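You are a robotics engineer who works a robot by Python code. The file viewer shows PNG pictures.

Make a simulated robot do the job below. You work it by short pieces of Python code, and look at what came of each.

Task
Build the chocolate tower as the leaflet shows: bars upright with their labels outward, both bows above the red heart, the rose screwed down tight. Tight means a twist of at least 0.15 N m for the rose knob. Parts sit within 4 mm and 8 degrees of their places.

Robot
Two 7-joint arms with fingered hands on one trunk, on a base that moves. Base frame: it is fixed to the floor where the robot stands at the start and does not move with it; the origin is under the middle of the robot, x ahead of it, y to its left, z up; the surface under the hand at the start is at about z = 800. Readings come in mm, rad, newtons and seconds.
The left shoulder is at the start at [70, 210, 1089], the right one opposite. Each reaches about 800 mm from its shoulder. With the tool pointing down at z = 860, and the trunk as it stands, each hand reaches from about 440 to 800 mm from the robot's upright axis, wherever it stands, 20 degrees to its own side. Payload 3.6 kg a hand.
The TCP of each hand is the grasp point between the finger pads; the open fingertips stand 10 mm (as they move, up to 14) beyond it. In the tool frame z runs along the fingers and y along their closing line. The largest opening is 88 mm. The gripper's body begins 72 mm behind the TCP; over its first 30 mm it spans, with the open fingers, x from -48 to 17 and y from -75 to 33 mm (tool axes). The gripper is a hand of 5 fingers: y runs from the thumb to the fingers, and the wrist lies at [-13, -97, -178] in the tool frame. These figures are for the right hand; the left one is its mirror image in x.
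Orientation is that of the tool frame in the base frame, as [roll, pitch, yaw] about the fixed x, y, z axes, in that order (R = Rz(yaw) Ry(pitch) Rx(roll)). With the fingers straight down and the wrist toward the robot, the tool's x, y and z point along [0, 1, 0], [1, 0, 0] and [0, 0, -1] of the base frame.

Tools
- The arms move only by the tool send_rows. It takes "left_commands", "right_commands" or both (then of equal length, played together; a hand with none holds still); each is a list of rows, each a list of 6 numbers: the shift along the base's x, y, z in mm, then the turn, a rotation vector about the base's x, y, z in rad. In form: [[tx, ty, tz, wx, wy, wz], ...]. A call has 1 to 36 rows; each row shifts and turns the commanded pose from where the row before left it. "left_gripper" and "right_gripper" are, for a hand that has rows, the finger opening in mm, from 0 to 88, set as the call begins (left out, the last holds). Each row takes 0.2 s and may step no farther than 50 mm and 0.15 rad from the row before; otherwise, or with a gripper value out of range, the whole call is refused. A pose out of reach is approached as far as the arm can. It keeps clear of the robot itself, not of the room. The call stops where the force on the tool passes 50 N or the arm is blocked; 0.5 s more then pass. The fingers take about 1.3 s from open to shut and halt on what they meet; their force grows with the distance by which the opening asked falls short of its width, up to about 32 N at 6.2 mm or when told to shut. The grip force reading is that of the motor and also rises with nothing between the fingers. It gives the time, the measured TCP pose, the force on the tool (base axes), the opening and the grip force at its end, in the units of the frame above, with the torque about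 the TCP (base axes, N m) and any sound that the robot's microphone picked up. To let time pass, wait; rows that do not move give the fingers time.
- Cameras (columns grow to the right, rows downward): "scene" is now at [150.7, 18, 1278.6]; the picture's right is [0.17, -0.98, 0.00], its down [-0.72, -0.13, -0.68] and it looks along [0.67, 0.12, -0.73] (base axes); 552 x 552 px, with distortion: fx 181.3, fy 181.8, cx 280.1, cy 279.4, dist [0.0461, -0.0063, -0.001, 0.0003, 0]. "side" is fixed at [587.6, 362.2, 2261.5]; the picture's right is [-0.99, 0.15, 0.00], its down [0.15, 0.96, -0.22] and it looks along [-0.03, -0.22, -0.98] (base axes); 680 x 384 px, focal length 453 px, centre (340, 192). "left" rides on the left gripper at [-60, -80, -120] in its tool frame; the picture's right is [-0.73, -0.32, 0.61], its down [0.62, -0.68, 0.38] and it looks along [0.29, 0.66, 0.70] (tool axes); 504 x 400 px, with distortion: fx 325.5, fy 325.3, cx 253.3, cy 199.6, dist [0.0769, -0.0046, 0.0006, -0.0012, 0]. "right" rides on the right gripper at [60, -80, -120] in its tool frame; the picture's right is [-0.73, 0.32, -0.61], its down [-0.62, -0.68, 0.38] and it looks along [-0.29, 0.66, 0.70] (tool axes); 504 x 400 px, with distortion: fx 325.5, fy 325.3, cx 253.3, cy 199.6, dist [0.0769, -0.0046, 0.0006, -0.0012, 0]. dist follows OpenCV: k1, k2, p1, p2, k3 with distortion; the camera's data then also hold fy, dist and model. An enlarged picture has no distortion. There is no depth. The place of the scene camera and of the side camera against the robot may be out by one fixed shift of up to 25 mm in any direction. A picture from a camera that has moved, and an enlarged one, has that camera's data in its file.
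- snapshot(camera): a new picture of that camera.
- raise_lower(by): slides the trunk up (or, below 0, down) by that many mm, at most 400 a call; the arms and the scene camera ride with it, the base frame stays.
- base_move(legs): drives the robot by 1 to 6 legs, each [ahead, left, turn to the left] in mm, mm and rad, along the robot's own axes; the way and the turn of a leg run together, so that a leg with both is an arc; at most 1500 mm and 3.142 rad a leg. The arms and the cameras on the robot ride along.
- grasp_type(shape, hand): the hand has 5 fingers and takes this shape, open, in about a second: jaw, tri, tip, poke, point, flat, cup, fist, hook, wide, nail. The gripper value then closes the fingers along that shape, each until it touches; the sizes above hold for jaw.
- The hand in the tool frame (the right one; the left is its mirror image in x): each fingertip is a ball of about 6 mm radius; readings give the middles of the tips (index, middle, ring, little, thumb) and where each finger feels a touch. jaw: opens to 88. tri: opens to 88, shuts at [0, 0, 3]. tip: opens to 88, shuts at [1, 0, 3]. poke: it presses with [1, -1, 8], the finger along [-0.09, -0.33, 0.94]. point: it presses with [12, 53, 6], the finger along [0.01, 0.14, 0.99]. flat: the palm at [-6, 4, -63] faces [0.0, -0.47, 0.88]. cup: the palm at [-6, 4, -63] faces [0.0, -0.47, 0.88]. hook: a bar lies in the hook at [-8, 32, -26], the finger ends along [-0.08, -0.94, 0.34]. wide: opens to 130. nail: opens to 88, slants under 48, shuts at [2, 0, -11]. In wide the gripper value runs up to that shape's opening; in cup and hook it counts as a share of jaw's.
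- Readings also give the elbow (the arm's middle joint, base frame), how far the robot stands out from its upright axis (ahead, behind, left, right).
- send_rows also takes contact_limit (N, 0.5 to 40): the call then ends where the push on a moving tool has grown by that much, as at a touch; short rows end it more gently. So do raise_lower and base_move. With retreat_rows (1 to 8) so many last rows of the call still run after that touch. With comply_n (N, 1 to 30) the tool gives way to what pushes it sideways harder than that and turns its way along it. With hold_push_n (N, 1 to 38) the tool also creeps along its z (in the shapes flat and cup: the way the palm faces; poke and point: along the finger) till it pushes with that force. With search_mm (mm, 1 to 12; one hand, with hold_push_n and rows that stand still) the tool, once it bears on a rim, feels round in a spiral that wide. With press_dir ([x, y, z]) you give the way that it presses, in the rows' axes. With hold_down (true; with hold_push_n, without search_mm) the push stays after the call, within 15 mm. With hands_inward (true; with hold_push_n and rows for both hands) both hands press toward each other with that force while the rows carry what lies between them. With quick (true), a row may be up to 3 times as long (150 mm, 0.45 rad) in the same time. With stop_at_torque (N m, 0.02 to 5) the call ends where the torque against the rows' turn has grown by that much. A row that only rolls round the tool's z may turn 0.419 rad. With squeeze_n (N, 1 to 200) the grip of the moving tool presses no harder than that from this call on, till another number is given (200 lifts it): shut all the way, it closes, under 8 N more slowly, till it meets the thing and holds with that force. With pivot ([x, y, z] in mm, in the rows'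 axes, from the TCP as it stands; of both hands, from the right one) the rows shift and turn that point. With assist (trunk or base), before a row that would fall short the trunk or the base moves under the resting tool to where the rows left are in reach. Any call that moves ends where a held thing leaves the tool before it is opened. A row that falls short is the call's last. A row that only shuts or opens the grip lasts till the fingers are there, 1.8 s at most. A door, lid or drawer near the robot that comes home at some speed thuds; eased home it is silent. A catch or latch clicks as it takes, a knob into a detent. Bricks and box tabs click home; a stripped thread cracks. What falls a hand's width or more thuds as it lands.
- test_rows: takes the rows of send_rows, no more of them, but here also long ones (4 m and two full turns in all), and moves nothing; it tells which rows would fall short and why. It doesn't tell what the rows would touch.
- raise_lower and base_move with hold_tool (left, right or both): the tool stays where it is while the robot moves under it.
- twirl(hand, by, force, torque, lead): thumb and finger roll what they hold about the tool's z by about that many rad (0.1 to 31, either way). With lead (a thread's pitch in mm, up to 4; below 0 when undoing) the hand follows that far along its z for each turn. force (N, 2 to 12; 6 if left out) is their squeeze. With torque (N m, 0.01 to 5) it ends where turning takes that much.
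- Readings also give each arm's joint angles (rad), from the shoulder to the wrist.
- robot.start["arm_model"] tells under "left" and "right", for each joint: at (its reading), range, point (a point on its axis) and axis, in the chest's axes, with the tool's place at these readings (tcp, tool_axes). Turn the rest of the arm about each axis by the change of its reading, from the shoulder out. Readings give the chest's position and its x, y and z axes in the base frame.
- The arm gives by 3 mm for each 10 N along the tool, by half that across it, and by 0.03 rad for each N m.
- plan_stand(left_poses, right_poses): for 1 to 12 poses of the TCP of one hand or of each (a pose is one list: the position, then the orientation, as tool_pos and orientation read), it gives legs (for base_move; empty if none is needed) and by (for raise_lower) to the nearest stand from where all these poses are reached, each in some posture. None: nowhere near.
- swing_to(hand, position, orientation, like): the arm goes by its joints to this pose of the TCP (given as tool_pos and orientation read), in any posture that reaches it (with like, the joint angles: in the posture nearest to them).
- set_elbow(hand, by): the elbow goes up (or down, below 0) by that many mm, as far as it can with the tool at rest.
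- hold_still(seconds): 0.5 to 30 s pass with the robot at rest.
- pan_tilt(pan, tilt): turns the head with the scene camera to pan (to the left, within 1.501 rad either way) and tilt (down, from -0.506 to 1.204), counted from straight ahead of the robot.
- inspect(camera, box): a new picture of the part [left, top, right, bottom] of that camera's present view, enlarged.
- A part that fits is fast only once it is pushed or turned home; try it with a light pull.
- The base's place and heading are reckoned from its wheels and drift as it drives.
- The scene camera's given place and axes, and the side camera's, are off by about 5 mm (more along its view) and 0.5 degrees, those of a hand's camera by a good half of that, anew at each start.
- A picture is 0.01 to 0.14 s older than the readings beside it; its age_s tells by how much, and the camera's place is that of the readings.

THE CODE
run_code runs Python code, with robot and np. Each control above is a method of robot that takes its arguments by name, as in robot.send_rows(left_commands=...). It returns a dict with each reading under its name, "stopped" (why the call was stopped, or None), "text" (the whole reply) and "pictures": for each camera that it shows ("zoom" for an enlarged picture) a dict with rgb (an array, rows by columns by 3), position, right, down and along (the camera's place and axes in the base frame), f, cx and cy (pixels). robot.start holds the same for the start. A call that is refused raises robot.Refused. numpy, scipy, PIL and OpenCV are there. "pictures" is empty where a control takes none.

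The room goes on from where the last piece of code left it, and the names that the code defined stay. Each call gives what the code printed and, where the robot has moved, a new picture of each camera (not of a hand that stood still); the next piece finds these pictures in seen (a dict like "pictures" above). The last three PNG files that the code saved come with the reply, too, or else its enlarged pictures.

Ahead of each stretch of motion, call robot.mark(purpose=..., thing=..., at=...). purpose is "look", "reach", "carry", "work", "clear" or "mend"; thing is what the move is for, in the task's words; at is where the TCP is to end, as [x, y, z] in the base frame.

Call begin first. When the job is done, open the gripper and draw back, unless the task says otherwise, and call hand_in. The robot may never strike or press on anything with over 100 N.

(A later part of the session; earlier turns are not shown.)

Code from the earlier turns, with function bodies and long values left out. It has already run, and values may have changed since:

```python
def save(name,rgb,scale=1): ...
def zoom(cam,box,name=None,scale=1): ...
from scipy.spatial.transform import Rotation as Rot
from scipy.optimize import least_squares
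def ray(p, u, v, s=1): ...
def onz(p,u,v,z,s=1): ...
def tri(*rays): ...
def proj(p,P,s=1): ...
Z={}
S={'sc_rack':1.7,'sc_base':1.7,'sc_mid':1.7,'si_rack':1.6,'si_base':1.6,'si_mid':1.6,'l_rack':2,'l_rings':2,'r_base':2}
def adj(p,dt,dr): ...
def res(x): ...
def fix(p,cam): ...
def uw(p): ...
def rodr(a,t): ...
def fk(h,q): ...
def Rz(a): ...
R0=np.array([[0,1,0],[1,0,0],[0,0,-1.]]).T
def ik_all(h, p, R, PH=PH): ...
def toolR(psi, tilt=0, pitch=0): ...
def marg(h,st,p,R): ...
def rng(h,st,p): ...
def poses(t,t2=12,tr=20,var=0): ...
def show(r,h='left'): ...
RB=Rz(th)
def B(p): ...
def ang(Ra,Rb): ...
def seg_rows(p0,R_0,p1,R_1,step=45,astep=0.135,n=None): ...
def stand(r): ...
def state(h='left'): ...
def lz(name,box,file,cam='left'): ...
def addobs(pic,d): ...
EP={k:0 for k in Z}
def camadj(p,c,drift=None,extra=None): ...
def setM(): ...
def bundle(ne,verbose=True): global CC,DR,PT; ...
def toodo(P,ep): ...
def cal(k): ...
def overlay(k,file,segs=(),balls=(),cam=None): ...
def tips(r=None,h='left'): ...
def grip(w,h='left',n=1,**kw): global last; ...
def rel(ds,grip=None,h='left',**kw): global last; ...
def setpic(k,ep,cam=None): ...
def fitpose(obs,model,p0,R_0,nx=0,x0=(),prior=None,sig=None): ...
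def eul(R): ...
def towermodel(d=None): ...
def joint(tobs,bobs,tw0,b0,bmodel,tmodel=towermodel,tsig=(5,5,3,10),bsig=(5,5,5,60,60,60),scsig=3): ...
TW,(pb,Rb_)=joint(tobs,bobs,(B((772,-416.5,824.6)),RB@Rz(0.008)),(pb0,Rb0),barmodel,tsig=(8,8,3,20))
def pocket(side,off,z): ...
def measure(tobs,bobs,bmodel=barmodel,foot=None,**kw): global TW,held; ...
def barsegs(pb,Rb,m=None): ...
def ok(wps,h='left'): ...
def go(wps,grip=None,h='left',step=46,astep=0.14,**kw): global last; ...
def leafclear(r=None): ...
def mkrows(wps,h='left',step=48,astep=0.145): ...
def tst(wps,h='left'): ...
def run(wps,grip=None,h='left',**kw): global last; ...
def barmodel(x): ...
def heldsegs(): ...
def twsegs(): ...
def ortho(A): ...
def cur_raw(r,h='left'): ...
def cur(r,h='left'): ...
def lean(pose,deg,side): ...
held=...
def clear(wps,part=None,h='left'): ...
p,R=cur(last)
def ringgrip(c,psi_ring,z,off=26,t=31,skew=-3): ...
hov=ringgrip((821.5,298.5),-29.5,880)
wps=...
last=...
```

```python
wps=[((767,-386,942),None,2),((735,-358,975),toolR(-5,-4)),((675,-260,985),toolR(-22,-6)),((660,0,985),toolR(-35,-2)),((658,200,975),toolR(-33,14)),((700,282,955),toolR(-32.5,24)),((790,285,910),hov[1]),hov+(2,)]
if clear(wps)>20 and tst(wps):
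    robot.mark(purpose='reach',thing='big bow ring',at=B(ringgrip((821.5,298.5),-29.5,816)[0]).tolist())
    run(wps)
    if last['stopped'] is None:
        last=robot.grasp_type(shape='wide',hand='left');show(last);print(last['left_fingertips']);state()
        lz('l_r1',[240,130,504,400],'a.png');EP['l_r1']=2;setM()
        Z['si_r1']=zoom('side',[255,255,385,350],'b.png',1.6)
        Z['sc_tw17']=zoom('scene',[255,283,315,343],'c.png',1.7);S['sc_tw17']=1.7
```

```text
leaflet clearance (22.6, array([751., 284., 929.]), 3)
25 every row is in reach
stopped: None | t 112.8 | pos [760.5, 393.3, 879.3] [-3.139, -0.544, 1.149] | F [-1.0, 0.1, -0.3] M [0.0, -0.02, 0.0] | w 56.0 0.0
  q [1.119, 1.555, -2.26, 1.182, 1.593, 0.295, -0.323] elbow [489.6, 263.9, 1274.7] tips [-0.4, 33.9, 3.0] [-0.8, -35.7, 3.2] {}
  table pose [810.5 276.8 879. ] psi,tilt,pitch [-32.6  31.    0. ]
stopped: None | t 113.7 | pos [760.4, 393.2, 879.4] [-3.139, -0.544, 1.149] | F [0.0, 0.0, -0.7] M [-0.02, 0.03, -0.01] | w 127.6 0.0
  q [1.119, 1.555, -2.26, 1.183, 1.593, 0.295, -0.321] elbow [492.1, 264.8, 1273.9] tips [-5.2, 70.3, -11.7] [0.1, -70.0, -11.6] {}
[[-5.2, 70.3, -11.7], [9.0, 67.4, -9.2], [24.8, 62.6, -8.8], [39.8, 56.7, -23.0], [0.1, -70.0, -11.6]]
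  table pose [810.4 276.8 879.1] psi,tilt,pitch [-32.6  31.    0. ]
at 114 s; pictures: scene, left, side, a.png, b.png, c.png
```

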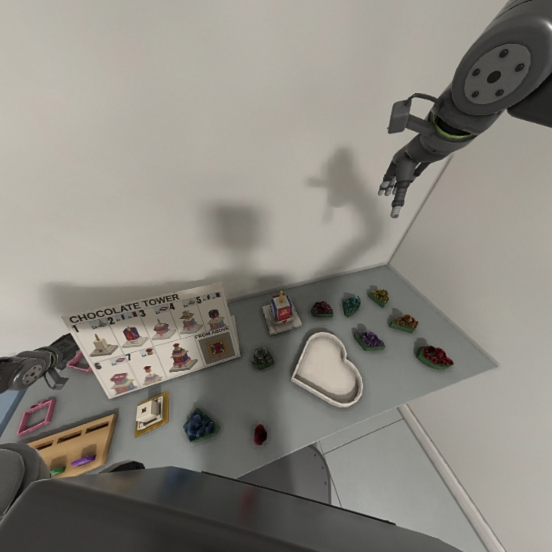

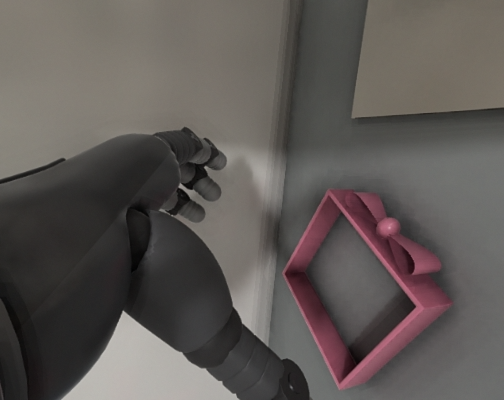

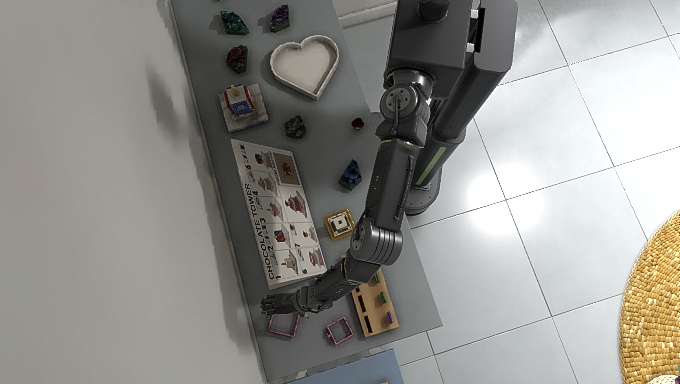

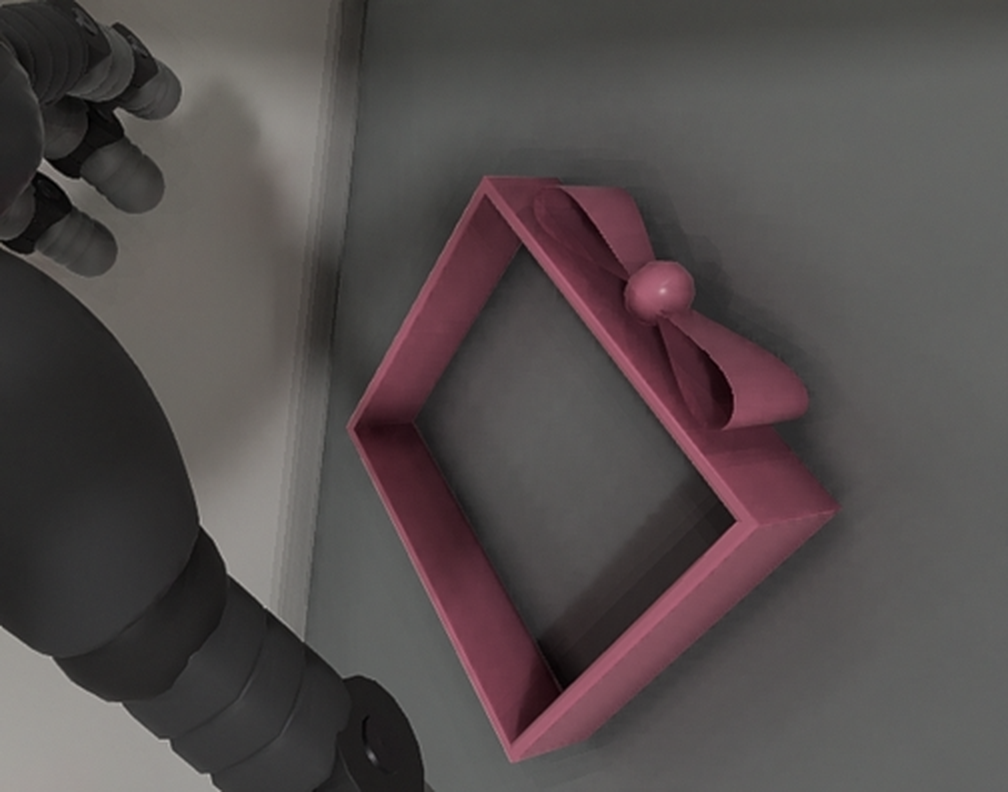

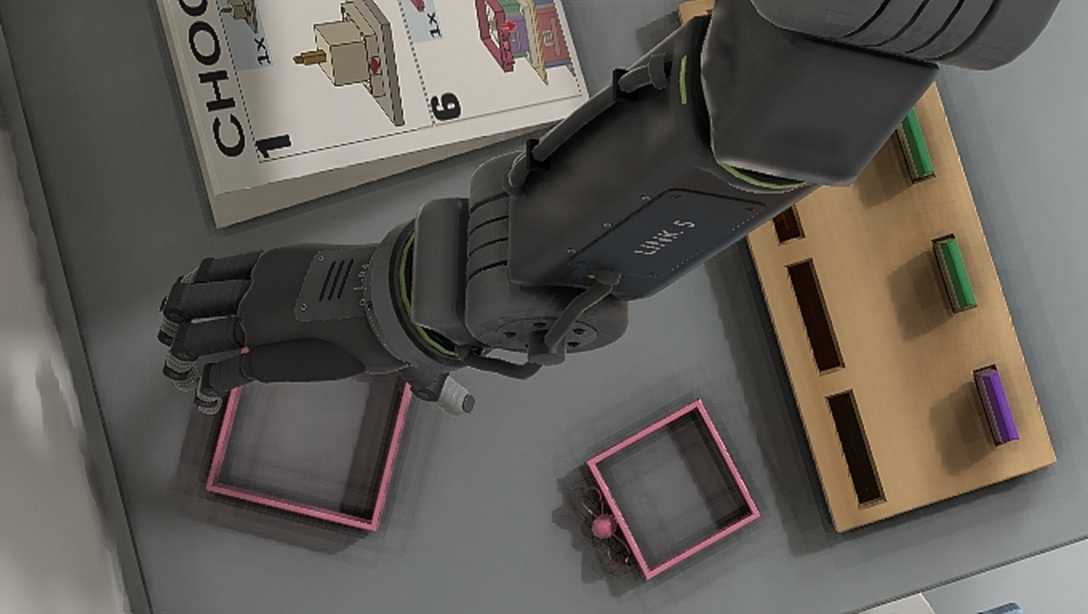

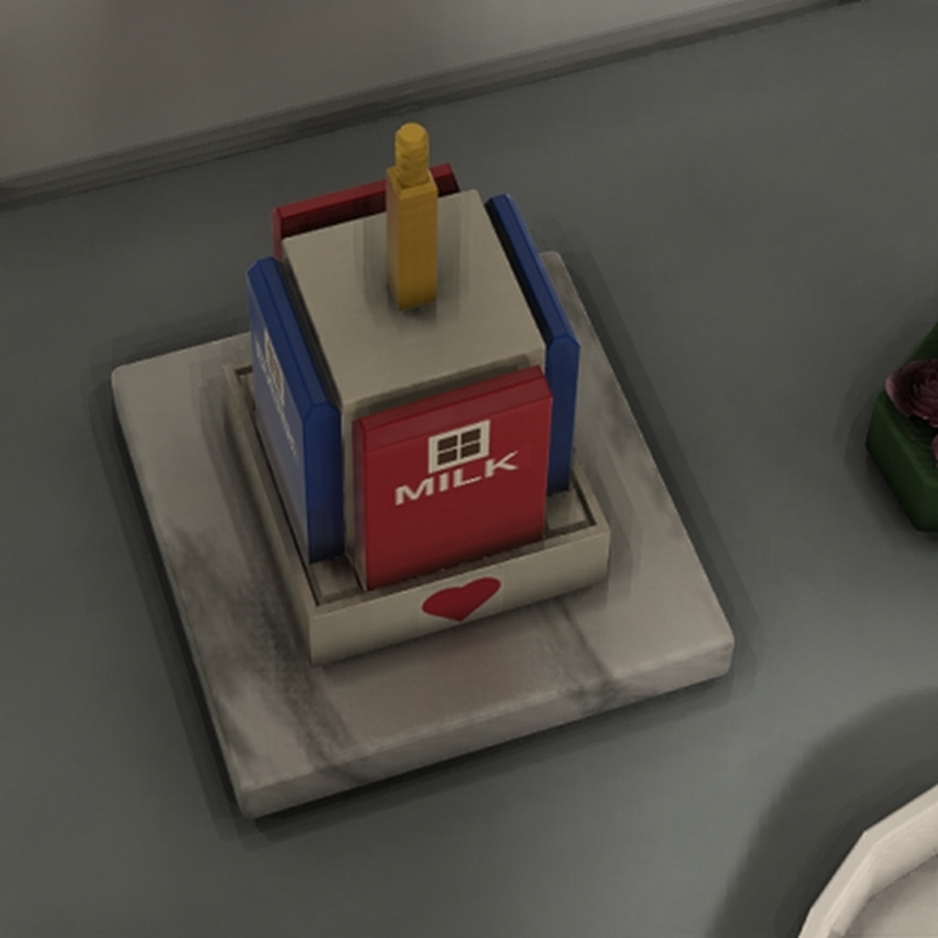

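```python
def ringmodel_(a,b,H):
    m={}
    for n,(s,t) in dict(FL=(-1,1),FR=(-1,-1),BL=(1,1),BR=(1,-1)).items():
        m['o'+n]=(s*a,t*a,H);m['ob'+n]=(s*a,t*a,0);m['i'+n]=(s*b,t*b,H);m['ib'+n]=(s*b,t*b,0)
    return m
obs={'l_r1':dict(oFR=(487,177),oFL=(752,523),oBR=(347,428),oBL=(513,762),obFL=(841,510),iFL=(737,520),iFR=(486,194),iBR=(356,428),iBL=(514,745),ibBR=(414,422),ibFR=(524,246))}
pr_,Rr_,x=fitpose(obs,lambda x:ringmodel_(41.6,x[0],x[1]),B((821.5,298.5,803)),RB@Rz(np.radians(60.5)),x0=(39,18),sig=(10,10,3,20,20,100))
print(uw(pr_),eul(Rr_))
RING=(41.6,x[0],x[1])
q=cal('l_r1');print('leaflet back corner',uw(onz(q,*[0,0],803,2)) if 0 else uw(onz(camadj(dict(seen['left'],_M=cur(last)[1]),CC[2]),351,118,803)))
```

```text
fit rms 4.7 max 17.78 x [37.47, 16.12]
[826.4 303.3 803.2] [60.22, -0.59, -1.05]
leaflet back corner [848.8 200.3 803. ]
at 114 s; pictures: none, as the robot has not moved
```

```python
o2={'l_r1':{k:v for k,v in obs['l_r1'].items() if not k.startswith('ib')}}
pr_,Rr_,x=fitpose(o2,lambda x:ringmodel_(41.6,x[0],x[1]),B((821.5,298.5,803)),RB@Rz(np.radians(60.5)),x0=(39,18),sig=(10,10,3,20,20,100))
print(uw(pr_),eul(Rr_));RING=(41.6,x[0],x[1])
for n in('ibBR','ibFR'):
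    P=onz(q,*obs['l_r1'][n],pr_[2],2);print(n,Rr_.T@(P-pr_))
def ringsegs(p,R,dims):
    m=ringmodel_(*dims);P=lambda n:p+R@np.array(m[n],float);o=['FL','FR','BR','BL']
    return [(P(k+o[i]),P(k+o[(i+1)%4])) for k in('o','i','ob') for i in range(4)]
overlay('l_r1','a.png',segs=ringsegs(pr_,Rr_,RING))
```

```text
fit rms 0.68 max 1.51 x [39.3, 20.03]
[826.1 302.4 799.4] [59.9, 0.42, 0.31]
ibBR [ 41.1 -40.9   0.5]
ibFR [-23.1 -40.2   0.1]
at 114 s; pictures: a.png
```

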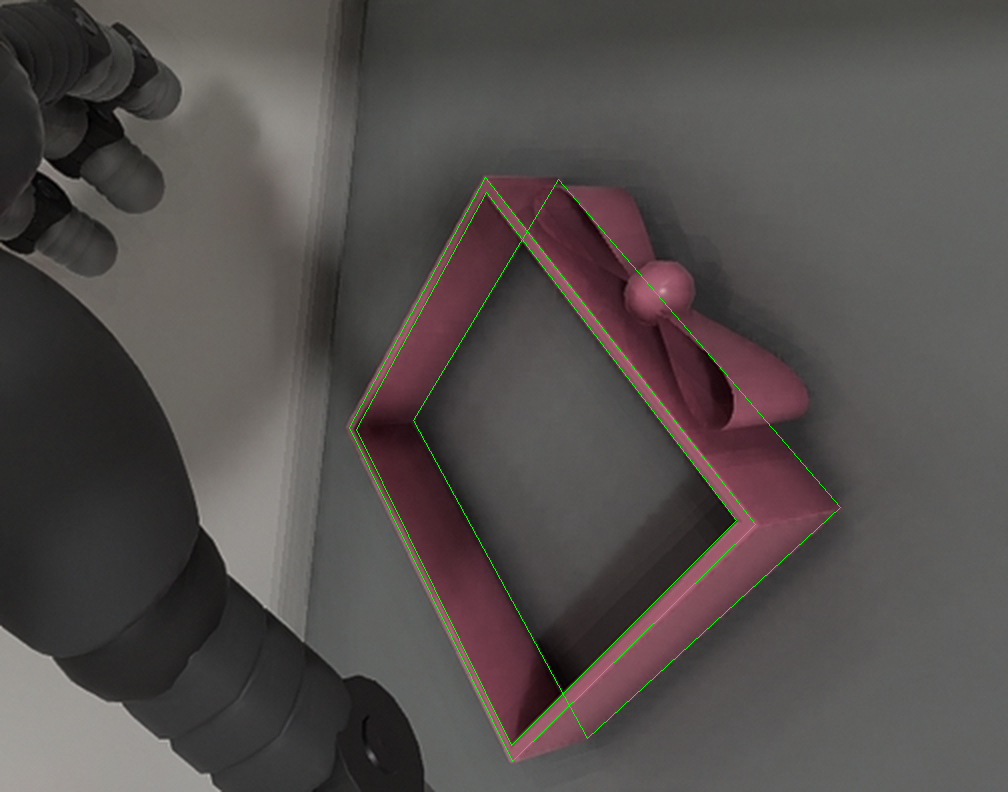

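```python
pr_,Rr_,x=fitpose(o2,lambda x:ringmodel_(41.0,x[0],x[1]),B((821.5,298.5,803)),RB@Rz(np.radians(60.5)),x0=(39,18),sig=(10,10,3,5,5,100))
print(uw(pr_),eul(Rr_));RING=(41.0,x[0],x[1]);rc=uw(pr_);rpsi=eul(Rr_)[0]-90
g=ringgrip(rc,rpsi,rc[2]+13.5,off=25.5,skew=-2)
wps=[(np.array(g[0])+[0,0,24],g[1],3)]
clear(wps+[g])
run(wps,grip=98);print(last['left_fingertips']);print([np.round(Rr_.T@(t-pr_),1) for t in tips()])
```

```text
fit rms 0.67 max 1.72 x [38.75, 19.9]
[824.4 301.6 801.1] [59.88, 0.19, 0.14]
leaflet clearance (9.8, array([812., 279., 827.]), 13)
stopped: None | t 115.0 | pos [759.6, 394.7, 838.2] [-3.141, -0.542, 1.158] | F [0.7, -0.2, 0.3] M [-0.01, 0.03, 0.01] | w 99.2 3.5
  q [0.841, 1.395, -2.161, 1.004, 1.644, 0.415, -0.209] elbow [512.8, 247.7, 1240.9] tips [-4.9, 53.5, 0.5] [0.6, -56.8, -2.8] {}
  table pose [809.4 279.5 839. ] psi,tilt,pitch [-32.2  31.    0.1]
[[-4.9, 53.5, 0.5], [9.3, 54.3, -0.3], [22.3, 55.2, -2.5], [35.7, 52.9, -19.2], [0.6, -56.8, -2.8]]
[array([-32.6, -51.3,  34.8]), array([-20.9, -52.5,  42.9]), array([-10.9, -53.8,  51.5]), array([ -8.1, -51.6,  72.7]), array([-25.7,  58.8,  40.4])]
at 115 s; pictures: scene, left, side
```

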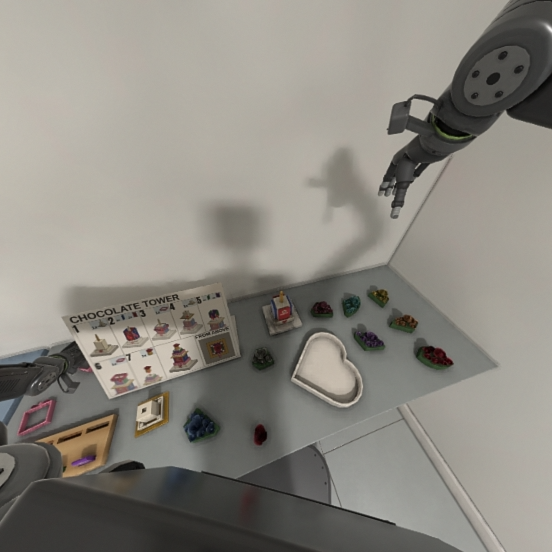

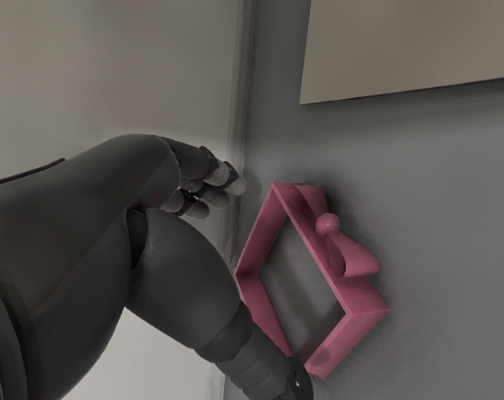

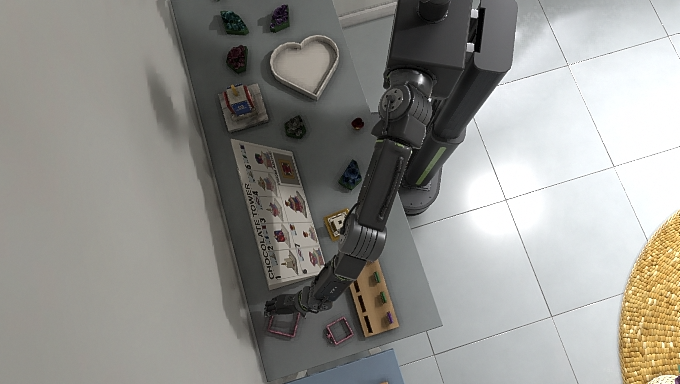

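```python
d=RB.T@(Rr_@np.array([0.5,-2.0,-24.2]))
rel([d/5]*5,contact_limit=3)
print([np.round(Rr_.T@(t-pr_),1) for t in tips()])
if last['stopped'] is None:
    grip(70,squeeze_n=8);print(last['left_fingertips']);print([np.round(Rr_.T@(t-pr_),1) for t in tips()])
    lz('l_r2',[200,140,400,380],'a.png');EP['l_r2']=2;setM()
```

```text
stopped: None | t 116.5 | pos [762.4, 394.0, 813.8] [-3.14, -0.541, 1.159] | F [-0.6, 0.6, -0.2] M [0.01, -0.02, 0.0] | w 97.5 0.0
  q [0.754, 1.292, -2.173, 0.874, 1.655, 0.466, -0.122] elbow [530.3, 232.5, 1214.5] tips [-4.6, 54.9, -0.8] [0.0, -56.0, -0.5] {}
  table pose [812.1 278.8 815.6] psi,tilt,pitch [-32.   31.    0.1]
[array([-32.1, -55.4,  12.6]), array([-20.2, -54.9,  18.8]), array([ -9.9, -56.4,  28. ]), array([ -7.1, -54.2,  49.2]), array([-24.4,  55.3,  14.7])]
stopped: None | t 118.0 | pos [762.1, 394.3, 816.4] [-3.14, -0.541, 1.159] | F [0.8, -0.5, 3.6] M [0.0, 0.03, 0.0] | w 84.4 8.0
  q [0.757, 1.293, -2.173, 0.876, 1.653, 0.466, -0.12] elbow [529.3, 232.6, 1215.6] tips [-4.6, 49.3, 1.9] [1.0, -48.0, 2.2] {'left_touch': [[-6.8, 42.4, -8.6], [9.2, 41.5, 3.8], None, None, [-0.5, -41.2, -4.7]]}
  table pose [812.5 278.2 817.2] psi,tilt,pitch [-32.1  31.    0.2]
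[[-4.6, 49.3, 1.9], [8.5, 46.0, 4.0], [23.3, 41.2, 0.0], [35.6, 41.6, -13.4], [1.0, -48.0, 2.2]]
[array([-30.8, -50.6,  12. ]), array([-18.4, -47.7,  17. ]), array([ -7.7, -43.3,  28.1]), array([ -4.1, -43.8,  45.9]), array([-22.6,  46.5,  14.7])]
at 118 s; pictures: scene, left, side, a.png
```

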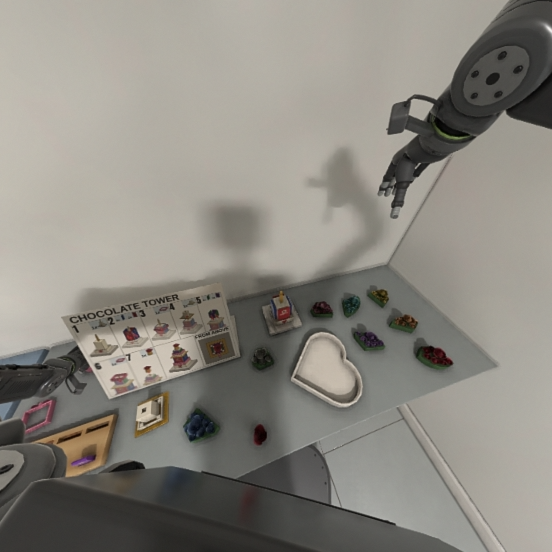

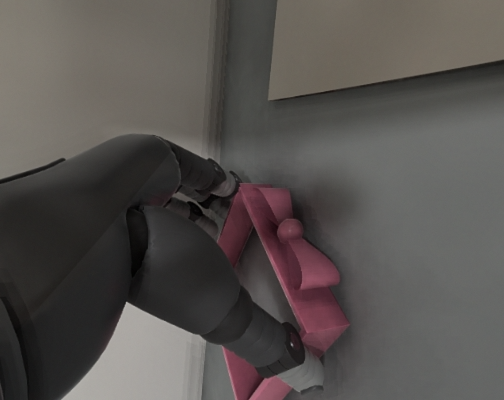

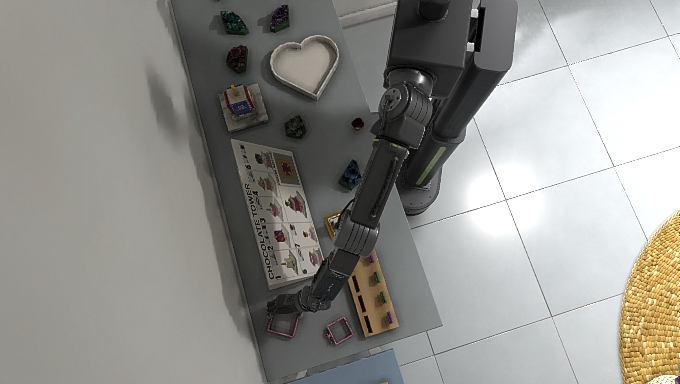

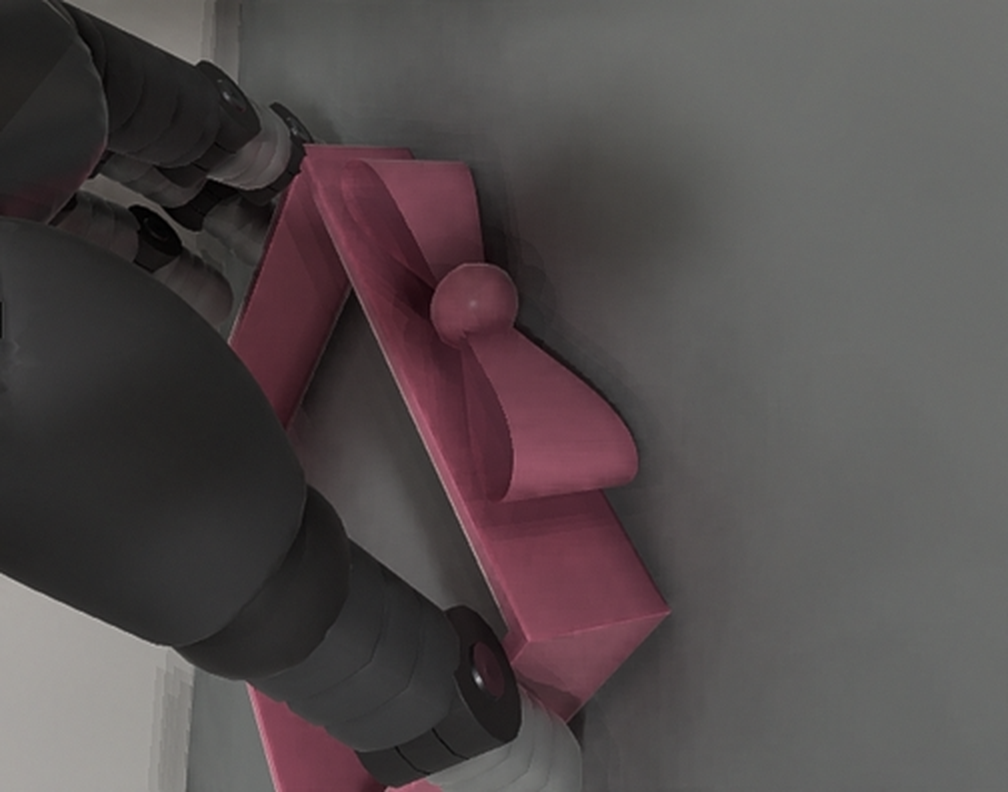

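```python
p,R=cur(last);held=(R.T@(pr_-p),R.T@Rr_);print(held[0])
robot.mark(purpose='carry',thing='big bow ring',at=B((743,-419,885)).tolist())
rel([(0,0,4),(0,0,6),(0,1,10),(-2,2,15),(-6,3,20),(-10,3,20)])
lz('l_r3',[200,140,400,380],'a.png');EP['l_r3']=2;setM()
lz('l_r3b',[200,300,360,400],'b.png');EP['l_r3b']=2;setM()
p,R=cur(last);overlay('l_r3','a.png',segs=ringsegs(p+R@held[0],R@held[1],RING))
```

```text
[14.1 -2.3 27.3]
stopped: None | t 119.8 | pos [744.5, 399.3, 891.2] [-3.138, -0.54, 1.157] | F [0.3, 0.2, -1.2] M [0.01, -0.03, -0.03] | w 83.1 7.4
  q [0.925, 1.621, -2.053, 1.243, 1.583, 0.29, -0.34] elbow [473.8, 269.5, 1288.9] tips [-5.9, 47.7, 3.3] [1.0, -48.0, 2.2] {'left_touch': [[-7.0, 41.1, -5.0], [10.0, 40.9, 3.2], None, None, [-0.8, -41.7, -4.0]]}
  table pose [794.9 285.2 891.7] psi,tilt,pitch [-32.2  30.9   0.2]
at 120 s; pictures: scene, left, side, b.png, a.png
```

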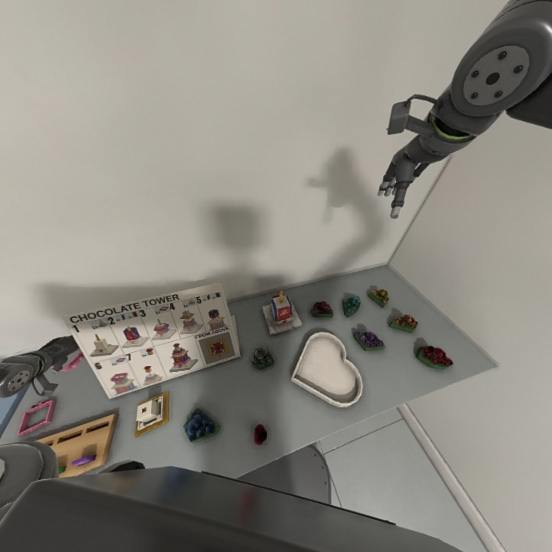

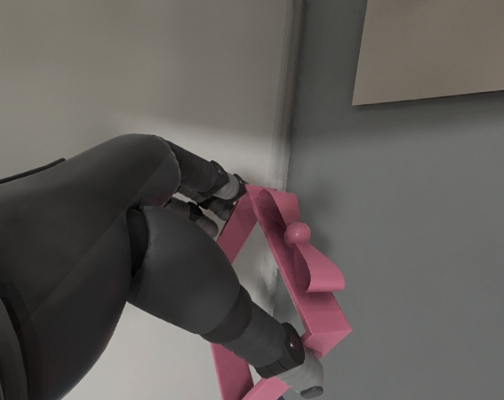

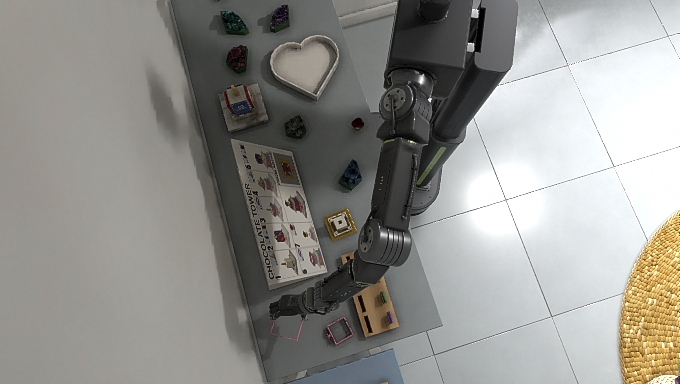

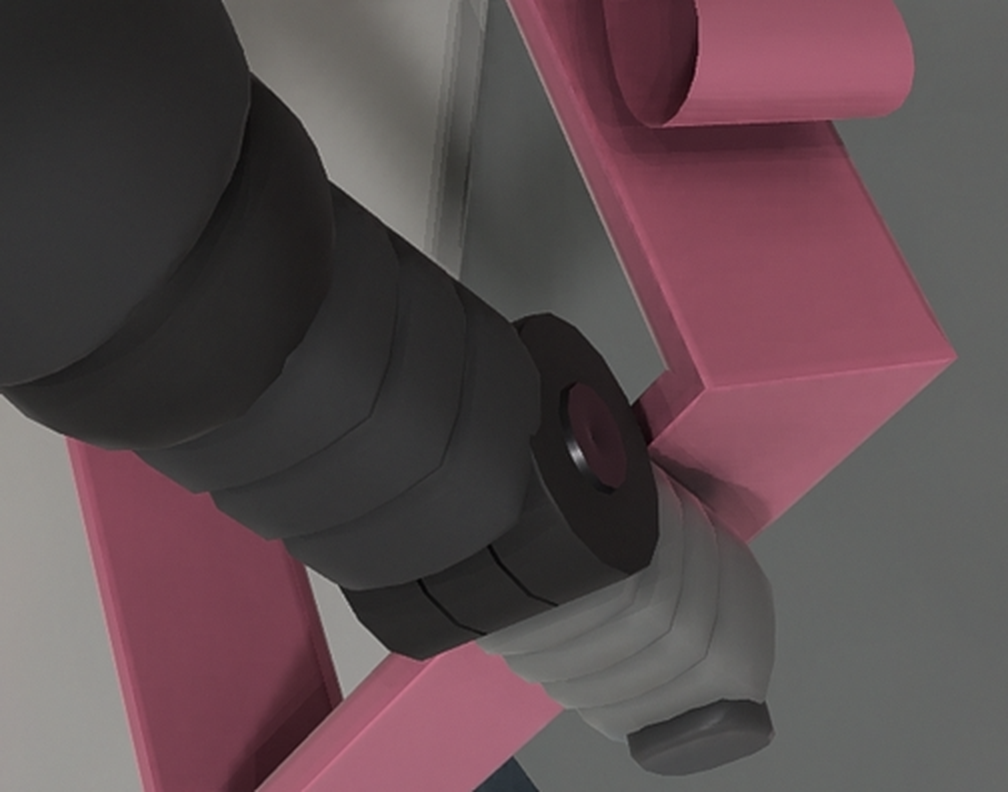

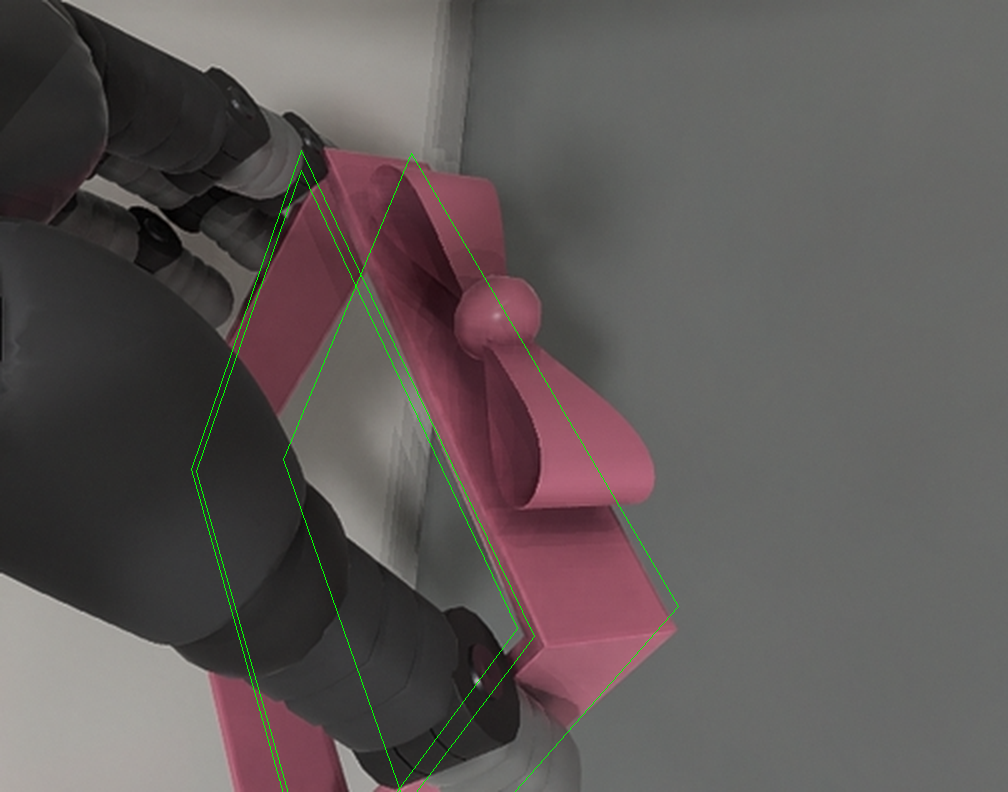

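```python
def fitpose2(obs,lines,m,p0,R_0,sig=(5,5,5,200,200,200),quiet=False):
    def res(v):
        R=Rot.from_rotvec(v[3:6]/1000).as_matrix()@R_0;p=p0+v[:3];out=[]
        for k,o in obs.items():
            q=cal(k);P=np.array([p+R@np.array(m[n],float) for n in o]);d=np.linalg.norm(P-q['position'],axis=1)[:,None]
            out.append(((proj(q,P,S[k])-np.array(list(o.values()),float))/S[k]/np.hypot(1.0,0.1*q['f']/d)).ravel())
        for k,ls in lines.items():
            q=cal(k)
            for a_,b_,uv in ls:
                P=np.array([p+R@np.array(m[n],float) for n in(a_,b_)]);A=proj(q,P,S[k]);t=(A[1]-A[0])/np.linalg.norm(A[1]-A[0]);e=np.array(uv)-A[0]
                out.append([(t[0]*e[1]-t[1]*e[0])/S[k]/np.hypot(1.0,0.1*q['f']/np.linalg.norm(P.mean(0)-q['position']))])
        out.append(v/np.array(sig,float));return np.concatenate(out)
    s=least_squares(res,np.zeros(6),loss='soft_l1',f_scale=2);v=s.x
    if not quiet: print('fit rms',round(float(np.sqrt(np.mean(s.fun**2))),2),'max',round(float(np.abs(s.fun).max()),2))
    return p0+v[:3],Rot.from_rotvec(v[3:6]/1000).as_matrix()@R_0
RM=ringmodel_(*RING)
p,R=cur(last)
pr2,Rr2=fitpose2({'l_r3':dict(oFR=(327,149),oFL=(541,648),obFL=(676,629),obFR=(430,164)),'l_r3b':dict(oFL=(706,389),obFL=(957,356))},
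  {'l_r3b':[('oBL','oBR',(66,437)),('oBL','oBR',(143,790)),('obFL','obBL',(480,785)),('oFL','oBL',(300,773))],'l_r3':[('oFR','oBR',(226,340))]},RM,p+R@held[0],R@held[1])
print(uw(pr2),eul(Rr2),R.T@(pr2-p));print([np.round(Rr2.T@(t-pr2),1) for t in tips()])
overlay('l_r3','a.png',segs=ringsegs(pr2,Rr2,RING))
```

```text
fit rms 1.0 max 3.73
[808.1 310.3 877.9] [57.92, -6.5, 1.74] [17.2 -2.1 26.4]
[array([-30.6, -49.5,  12.9]), array([-16.8, -47.3,  19.5]), array([ -5.4, -42.6,  27.7]), array([  0.8, -42.3,  44.8]), array([-24.7,  46.3,  14. ])]
at 120 s; pictures: a.png
```

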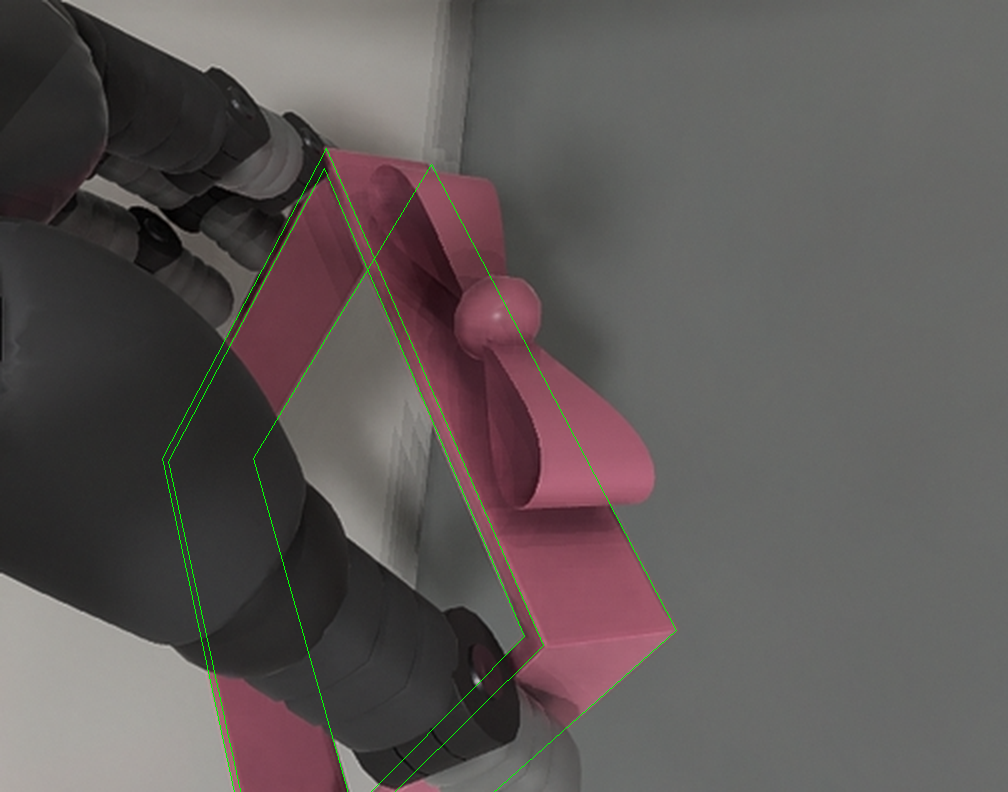

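```python
held=(R.T@(pr2-p),R.T@Rr2)
last=robot.hold_still(seconds=1.5);show(last)
lz('l_r4',[200,140,400,380],'a.png');EP['l_r4']=2;setM()
p,R=cur(last);overlay('l_r4','a.png',segs=ringsegs(p+R@held[0],R@held[1],RING))
```

```text
stopped: None | t 121.3 | pos [744.6, 399.3, 890.9] [-3.14, -0.54, 1.158] | F [-0.8, -1.0, 0.9] M [-0.01, 0.01, 0.0] | w 80.2 8.2
  q [0.925, 1.621, -2.053, 1.241, 1.581, 0.291, -0.339] elbow [473.8, 269.5, 1288.9] tips [-4.6, 48.3, 3.4] [0.0, -47.0, 2.1] {'left_touch': [[-5.4, 40.9, -5.3], [9.6, 40.8, 2.7], None, None, [-0.7, -41.3, -3.7]]}
at 121 s; pictures: scene, side, a.png
```

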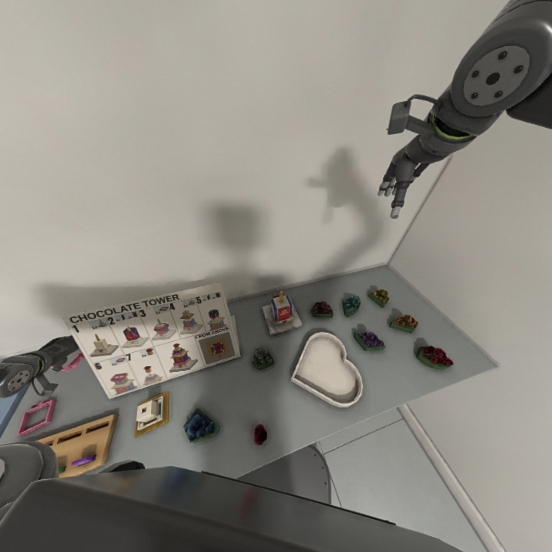

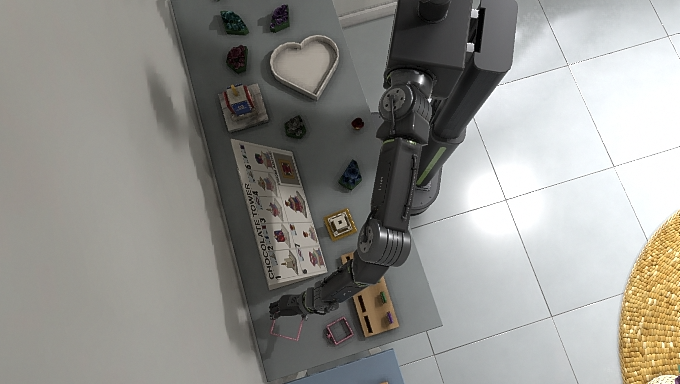

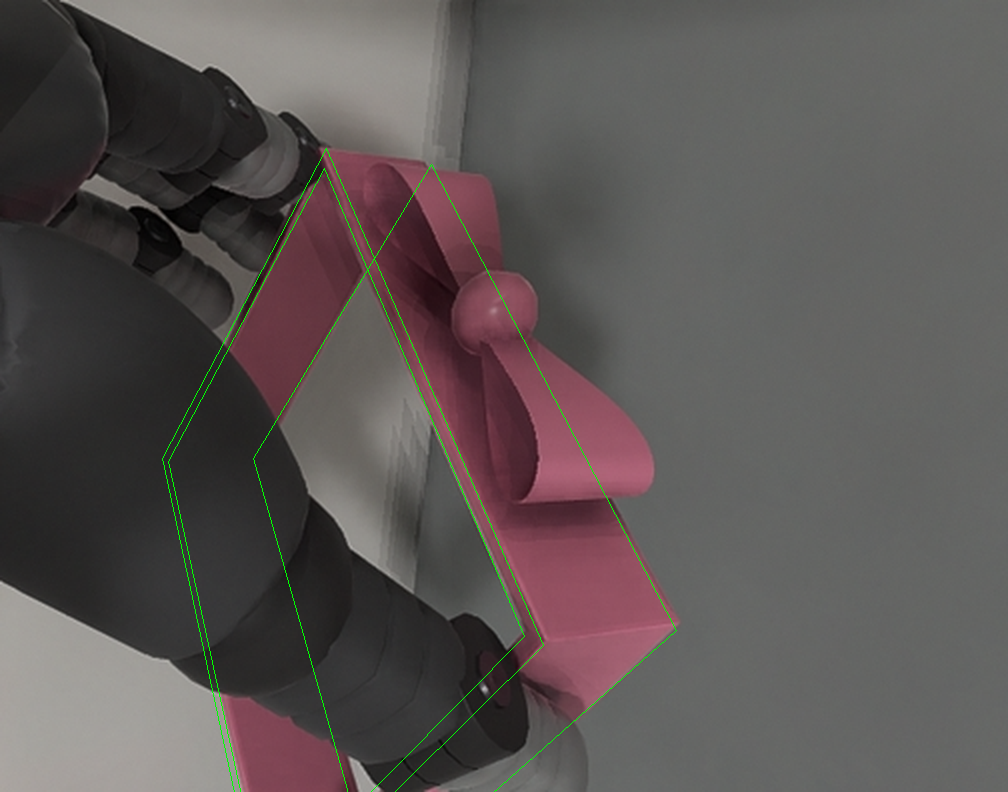

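```python
TW=(B((769.3,-418.6,824.6)),RB@Rz(np.radians(0.5)))
def onto(z,dx=0,dy=0,tilt=0,yaw=0):
    Rp=TW[1]@Rz(np.radians(yaw))@Rot.from_euler('y',-tilt,degrees=True).as_matrix();c=TW[0]+TW[1]@[dx,dy,z];Rt=Rp@held[1].T
    return uw(c-Rt@held[0]),RB.T@Rt
RINGP=[(a,b,c) for a in(-41,41) for b in(-41,41) for c in(0,20)]
for z_ in (180,105,60):
    pp,RR=onto(z_);print(pp,np.round(Rot.from_matrix(RR@R0.T).as_euler('ZXY',degrees=True),1))
wps=[((700,290,935),toolR(-36,26),3),((640,215,985),toolR(-55,18)),((642,0,992),toolR(-72,14)),((655,-230,1000),toolR(-80,16)),((715,-400,1020),toolR(-88,23)),onto(178)+(2,),onto(140)+(2,),onto(106)+(2,)]
if clear(wps,RINGP)>15 and tst(wps):
    run(wps)
    lz('l_r5',[200,140,420,380],'a.png');lz('l_r5b',[280,130,504,400],'b.png')
    Z['sc_r5']=zoom('scene',[255,283,315,343],'c.png',1.7);S['sc_r5']=1.7
    EP.update(l_r5=2,l_r5b=2,sc_r5=2);setM()
```

```text
[ 742.8 -420.5 1021.6] [-88.8  24.4  -1.8]
[ 742.8 -420.5  946.6] [-88.8  24.4  -1.8]
[ 742.8 -420.5  901.6] [-88.8  24.4  -1.8]
leaflet clearance (19.4, array([ 653., -187.,  999.]), 22)
26 every row is in reach
stopped: None | t 127.8 | pos [796.1, -305.3, 947.3] [3.11, -0.426, 0.176] | F [0.8, -0.3, 0.6] M [-0.01, 0.02, 0.01] | w 81.1 7.9
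  q [1.052, 0.656, -1.503, 1.719, 0.602, -0.735, 0.138] elbow [640.4, 63.2, 1177.4] tips [-4.6, 48.3, 3.4] [0.0, -45.7, 3.1] {'left_touch': [[-6.0, 42.4, -2.4], [8.7, 42.7, 5.1], None, None, [-1.0, -41.9, -1.4]]}
  table pose [ 742.1 -418.3  946.8] psi,tilt,pitch [-88.6  24.4  -1.8]
at 128 s; pictures: scene, left, side, a.png, b.png, c.png
```

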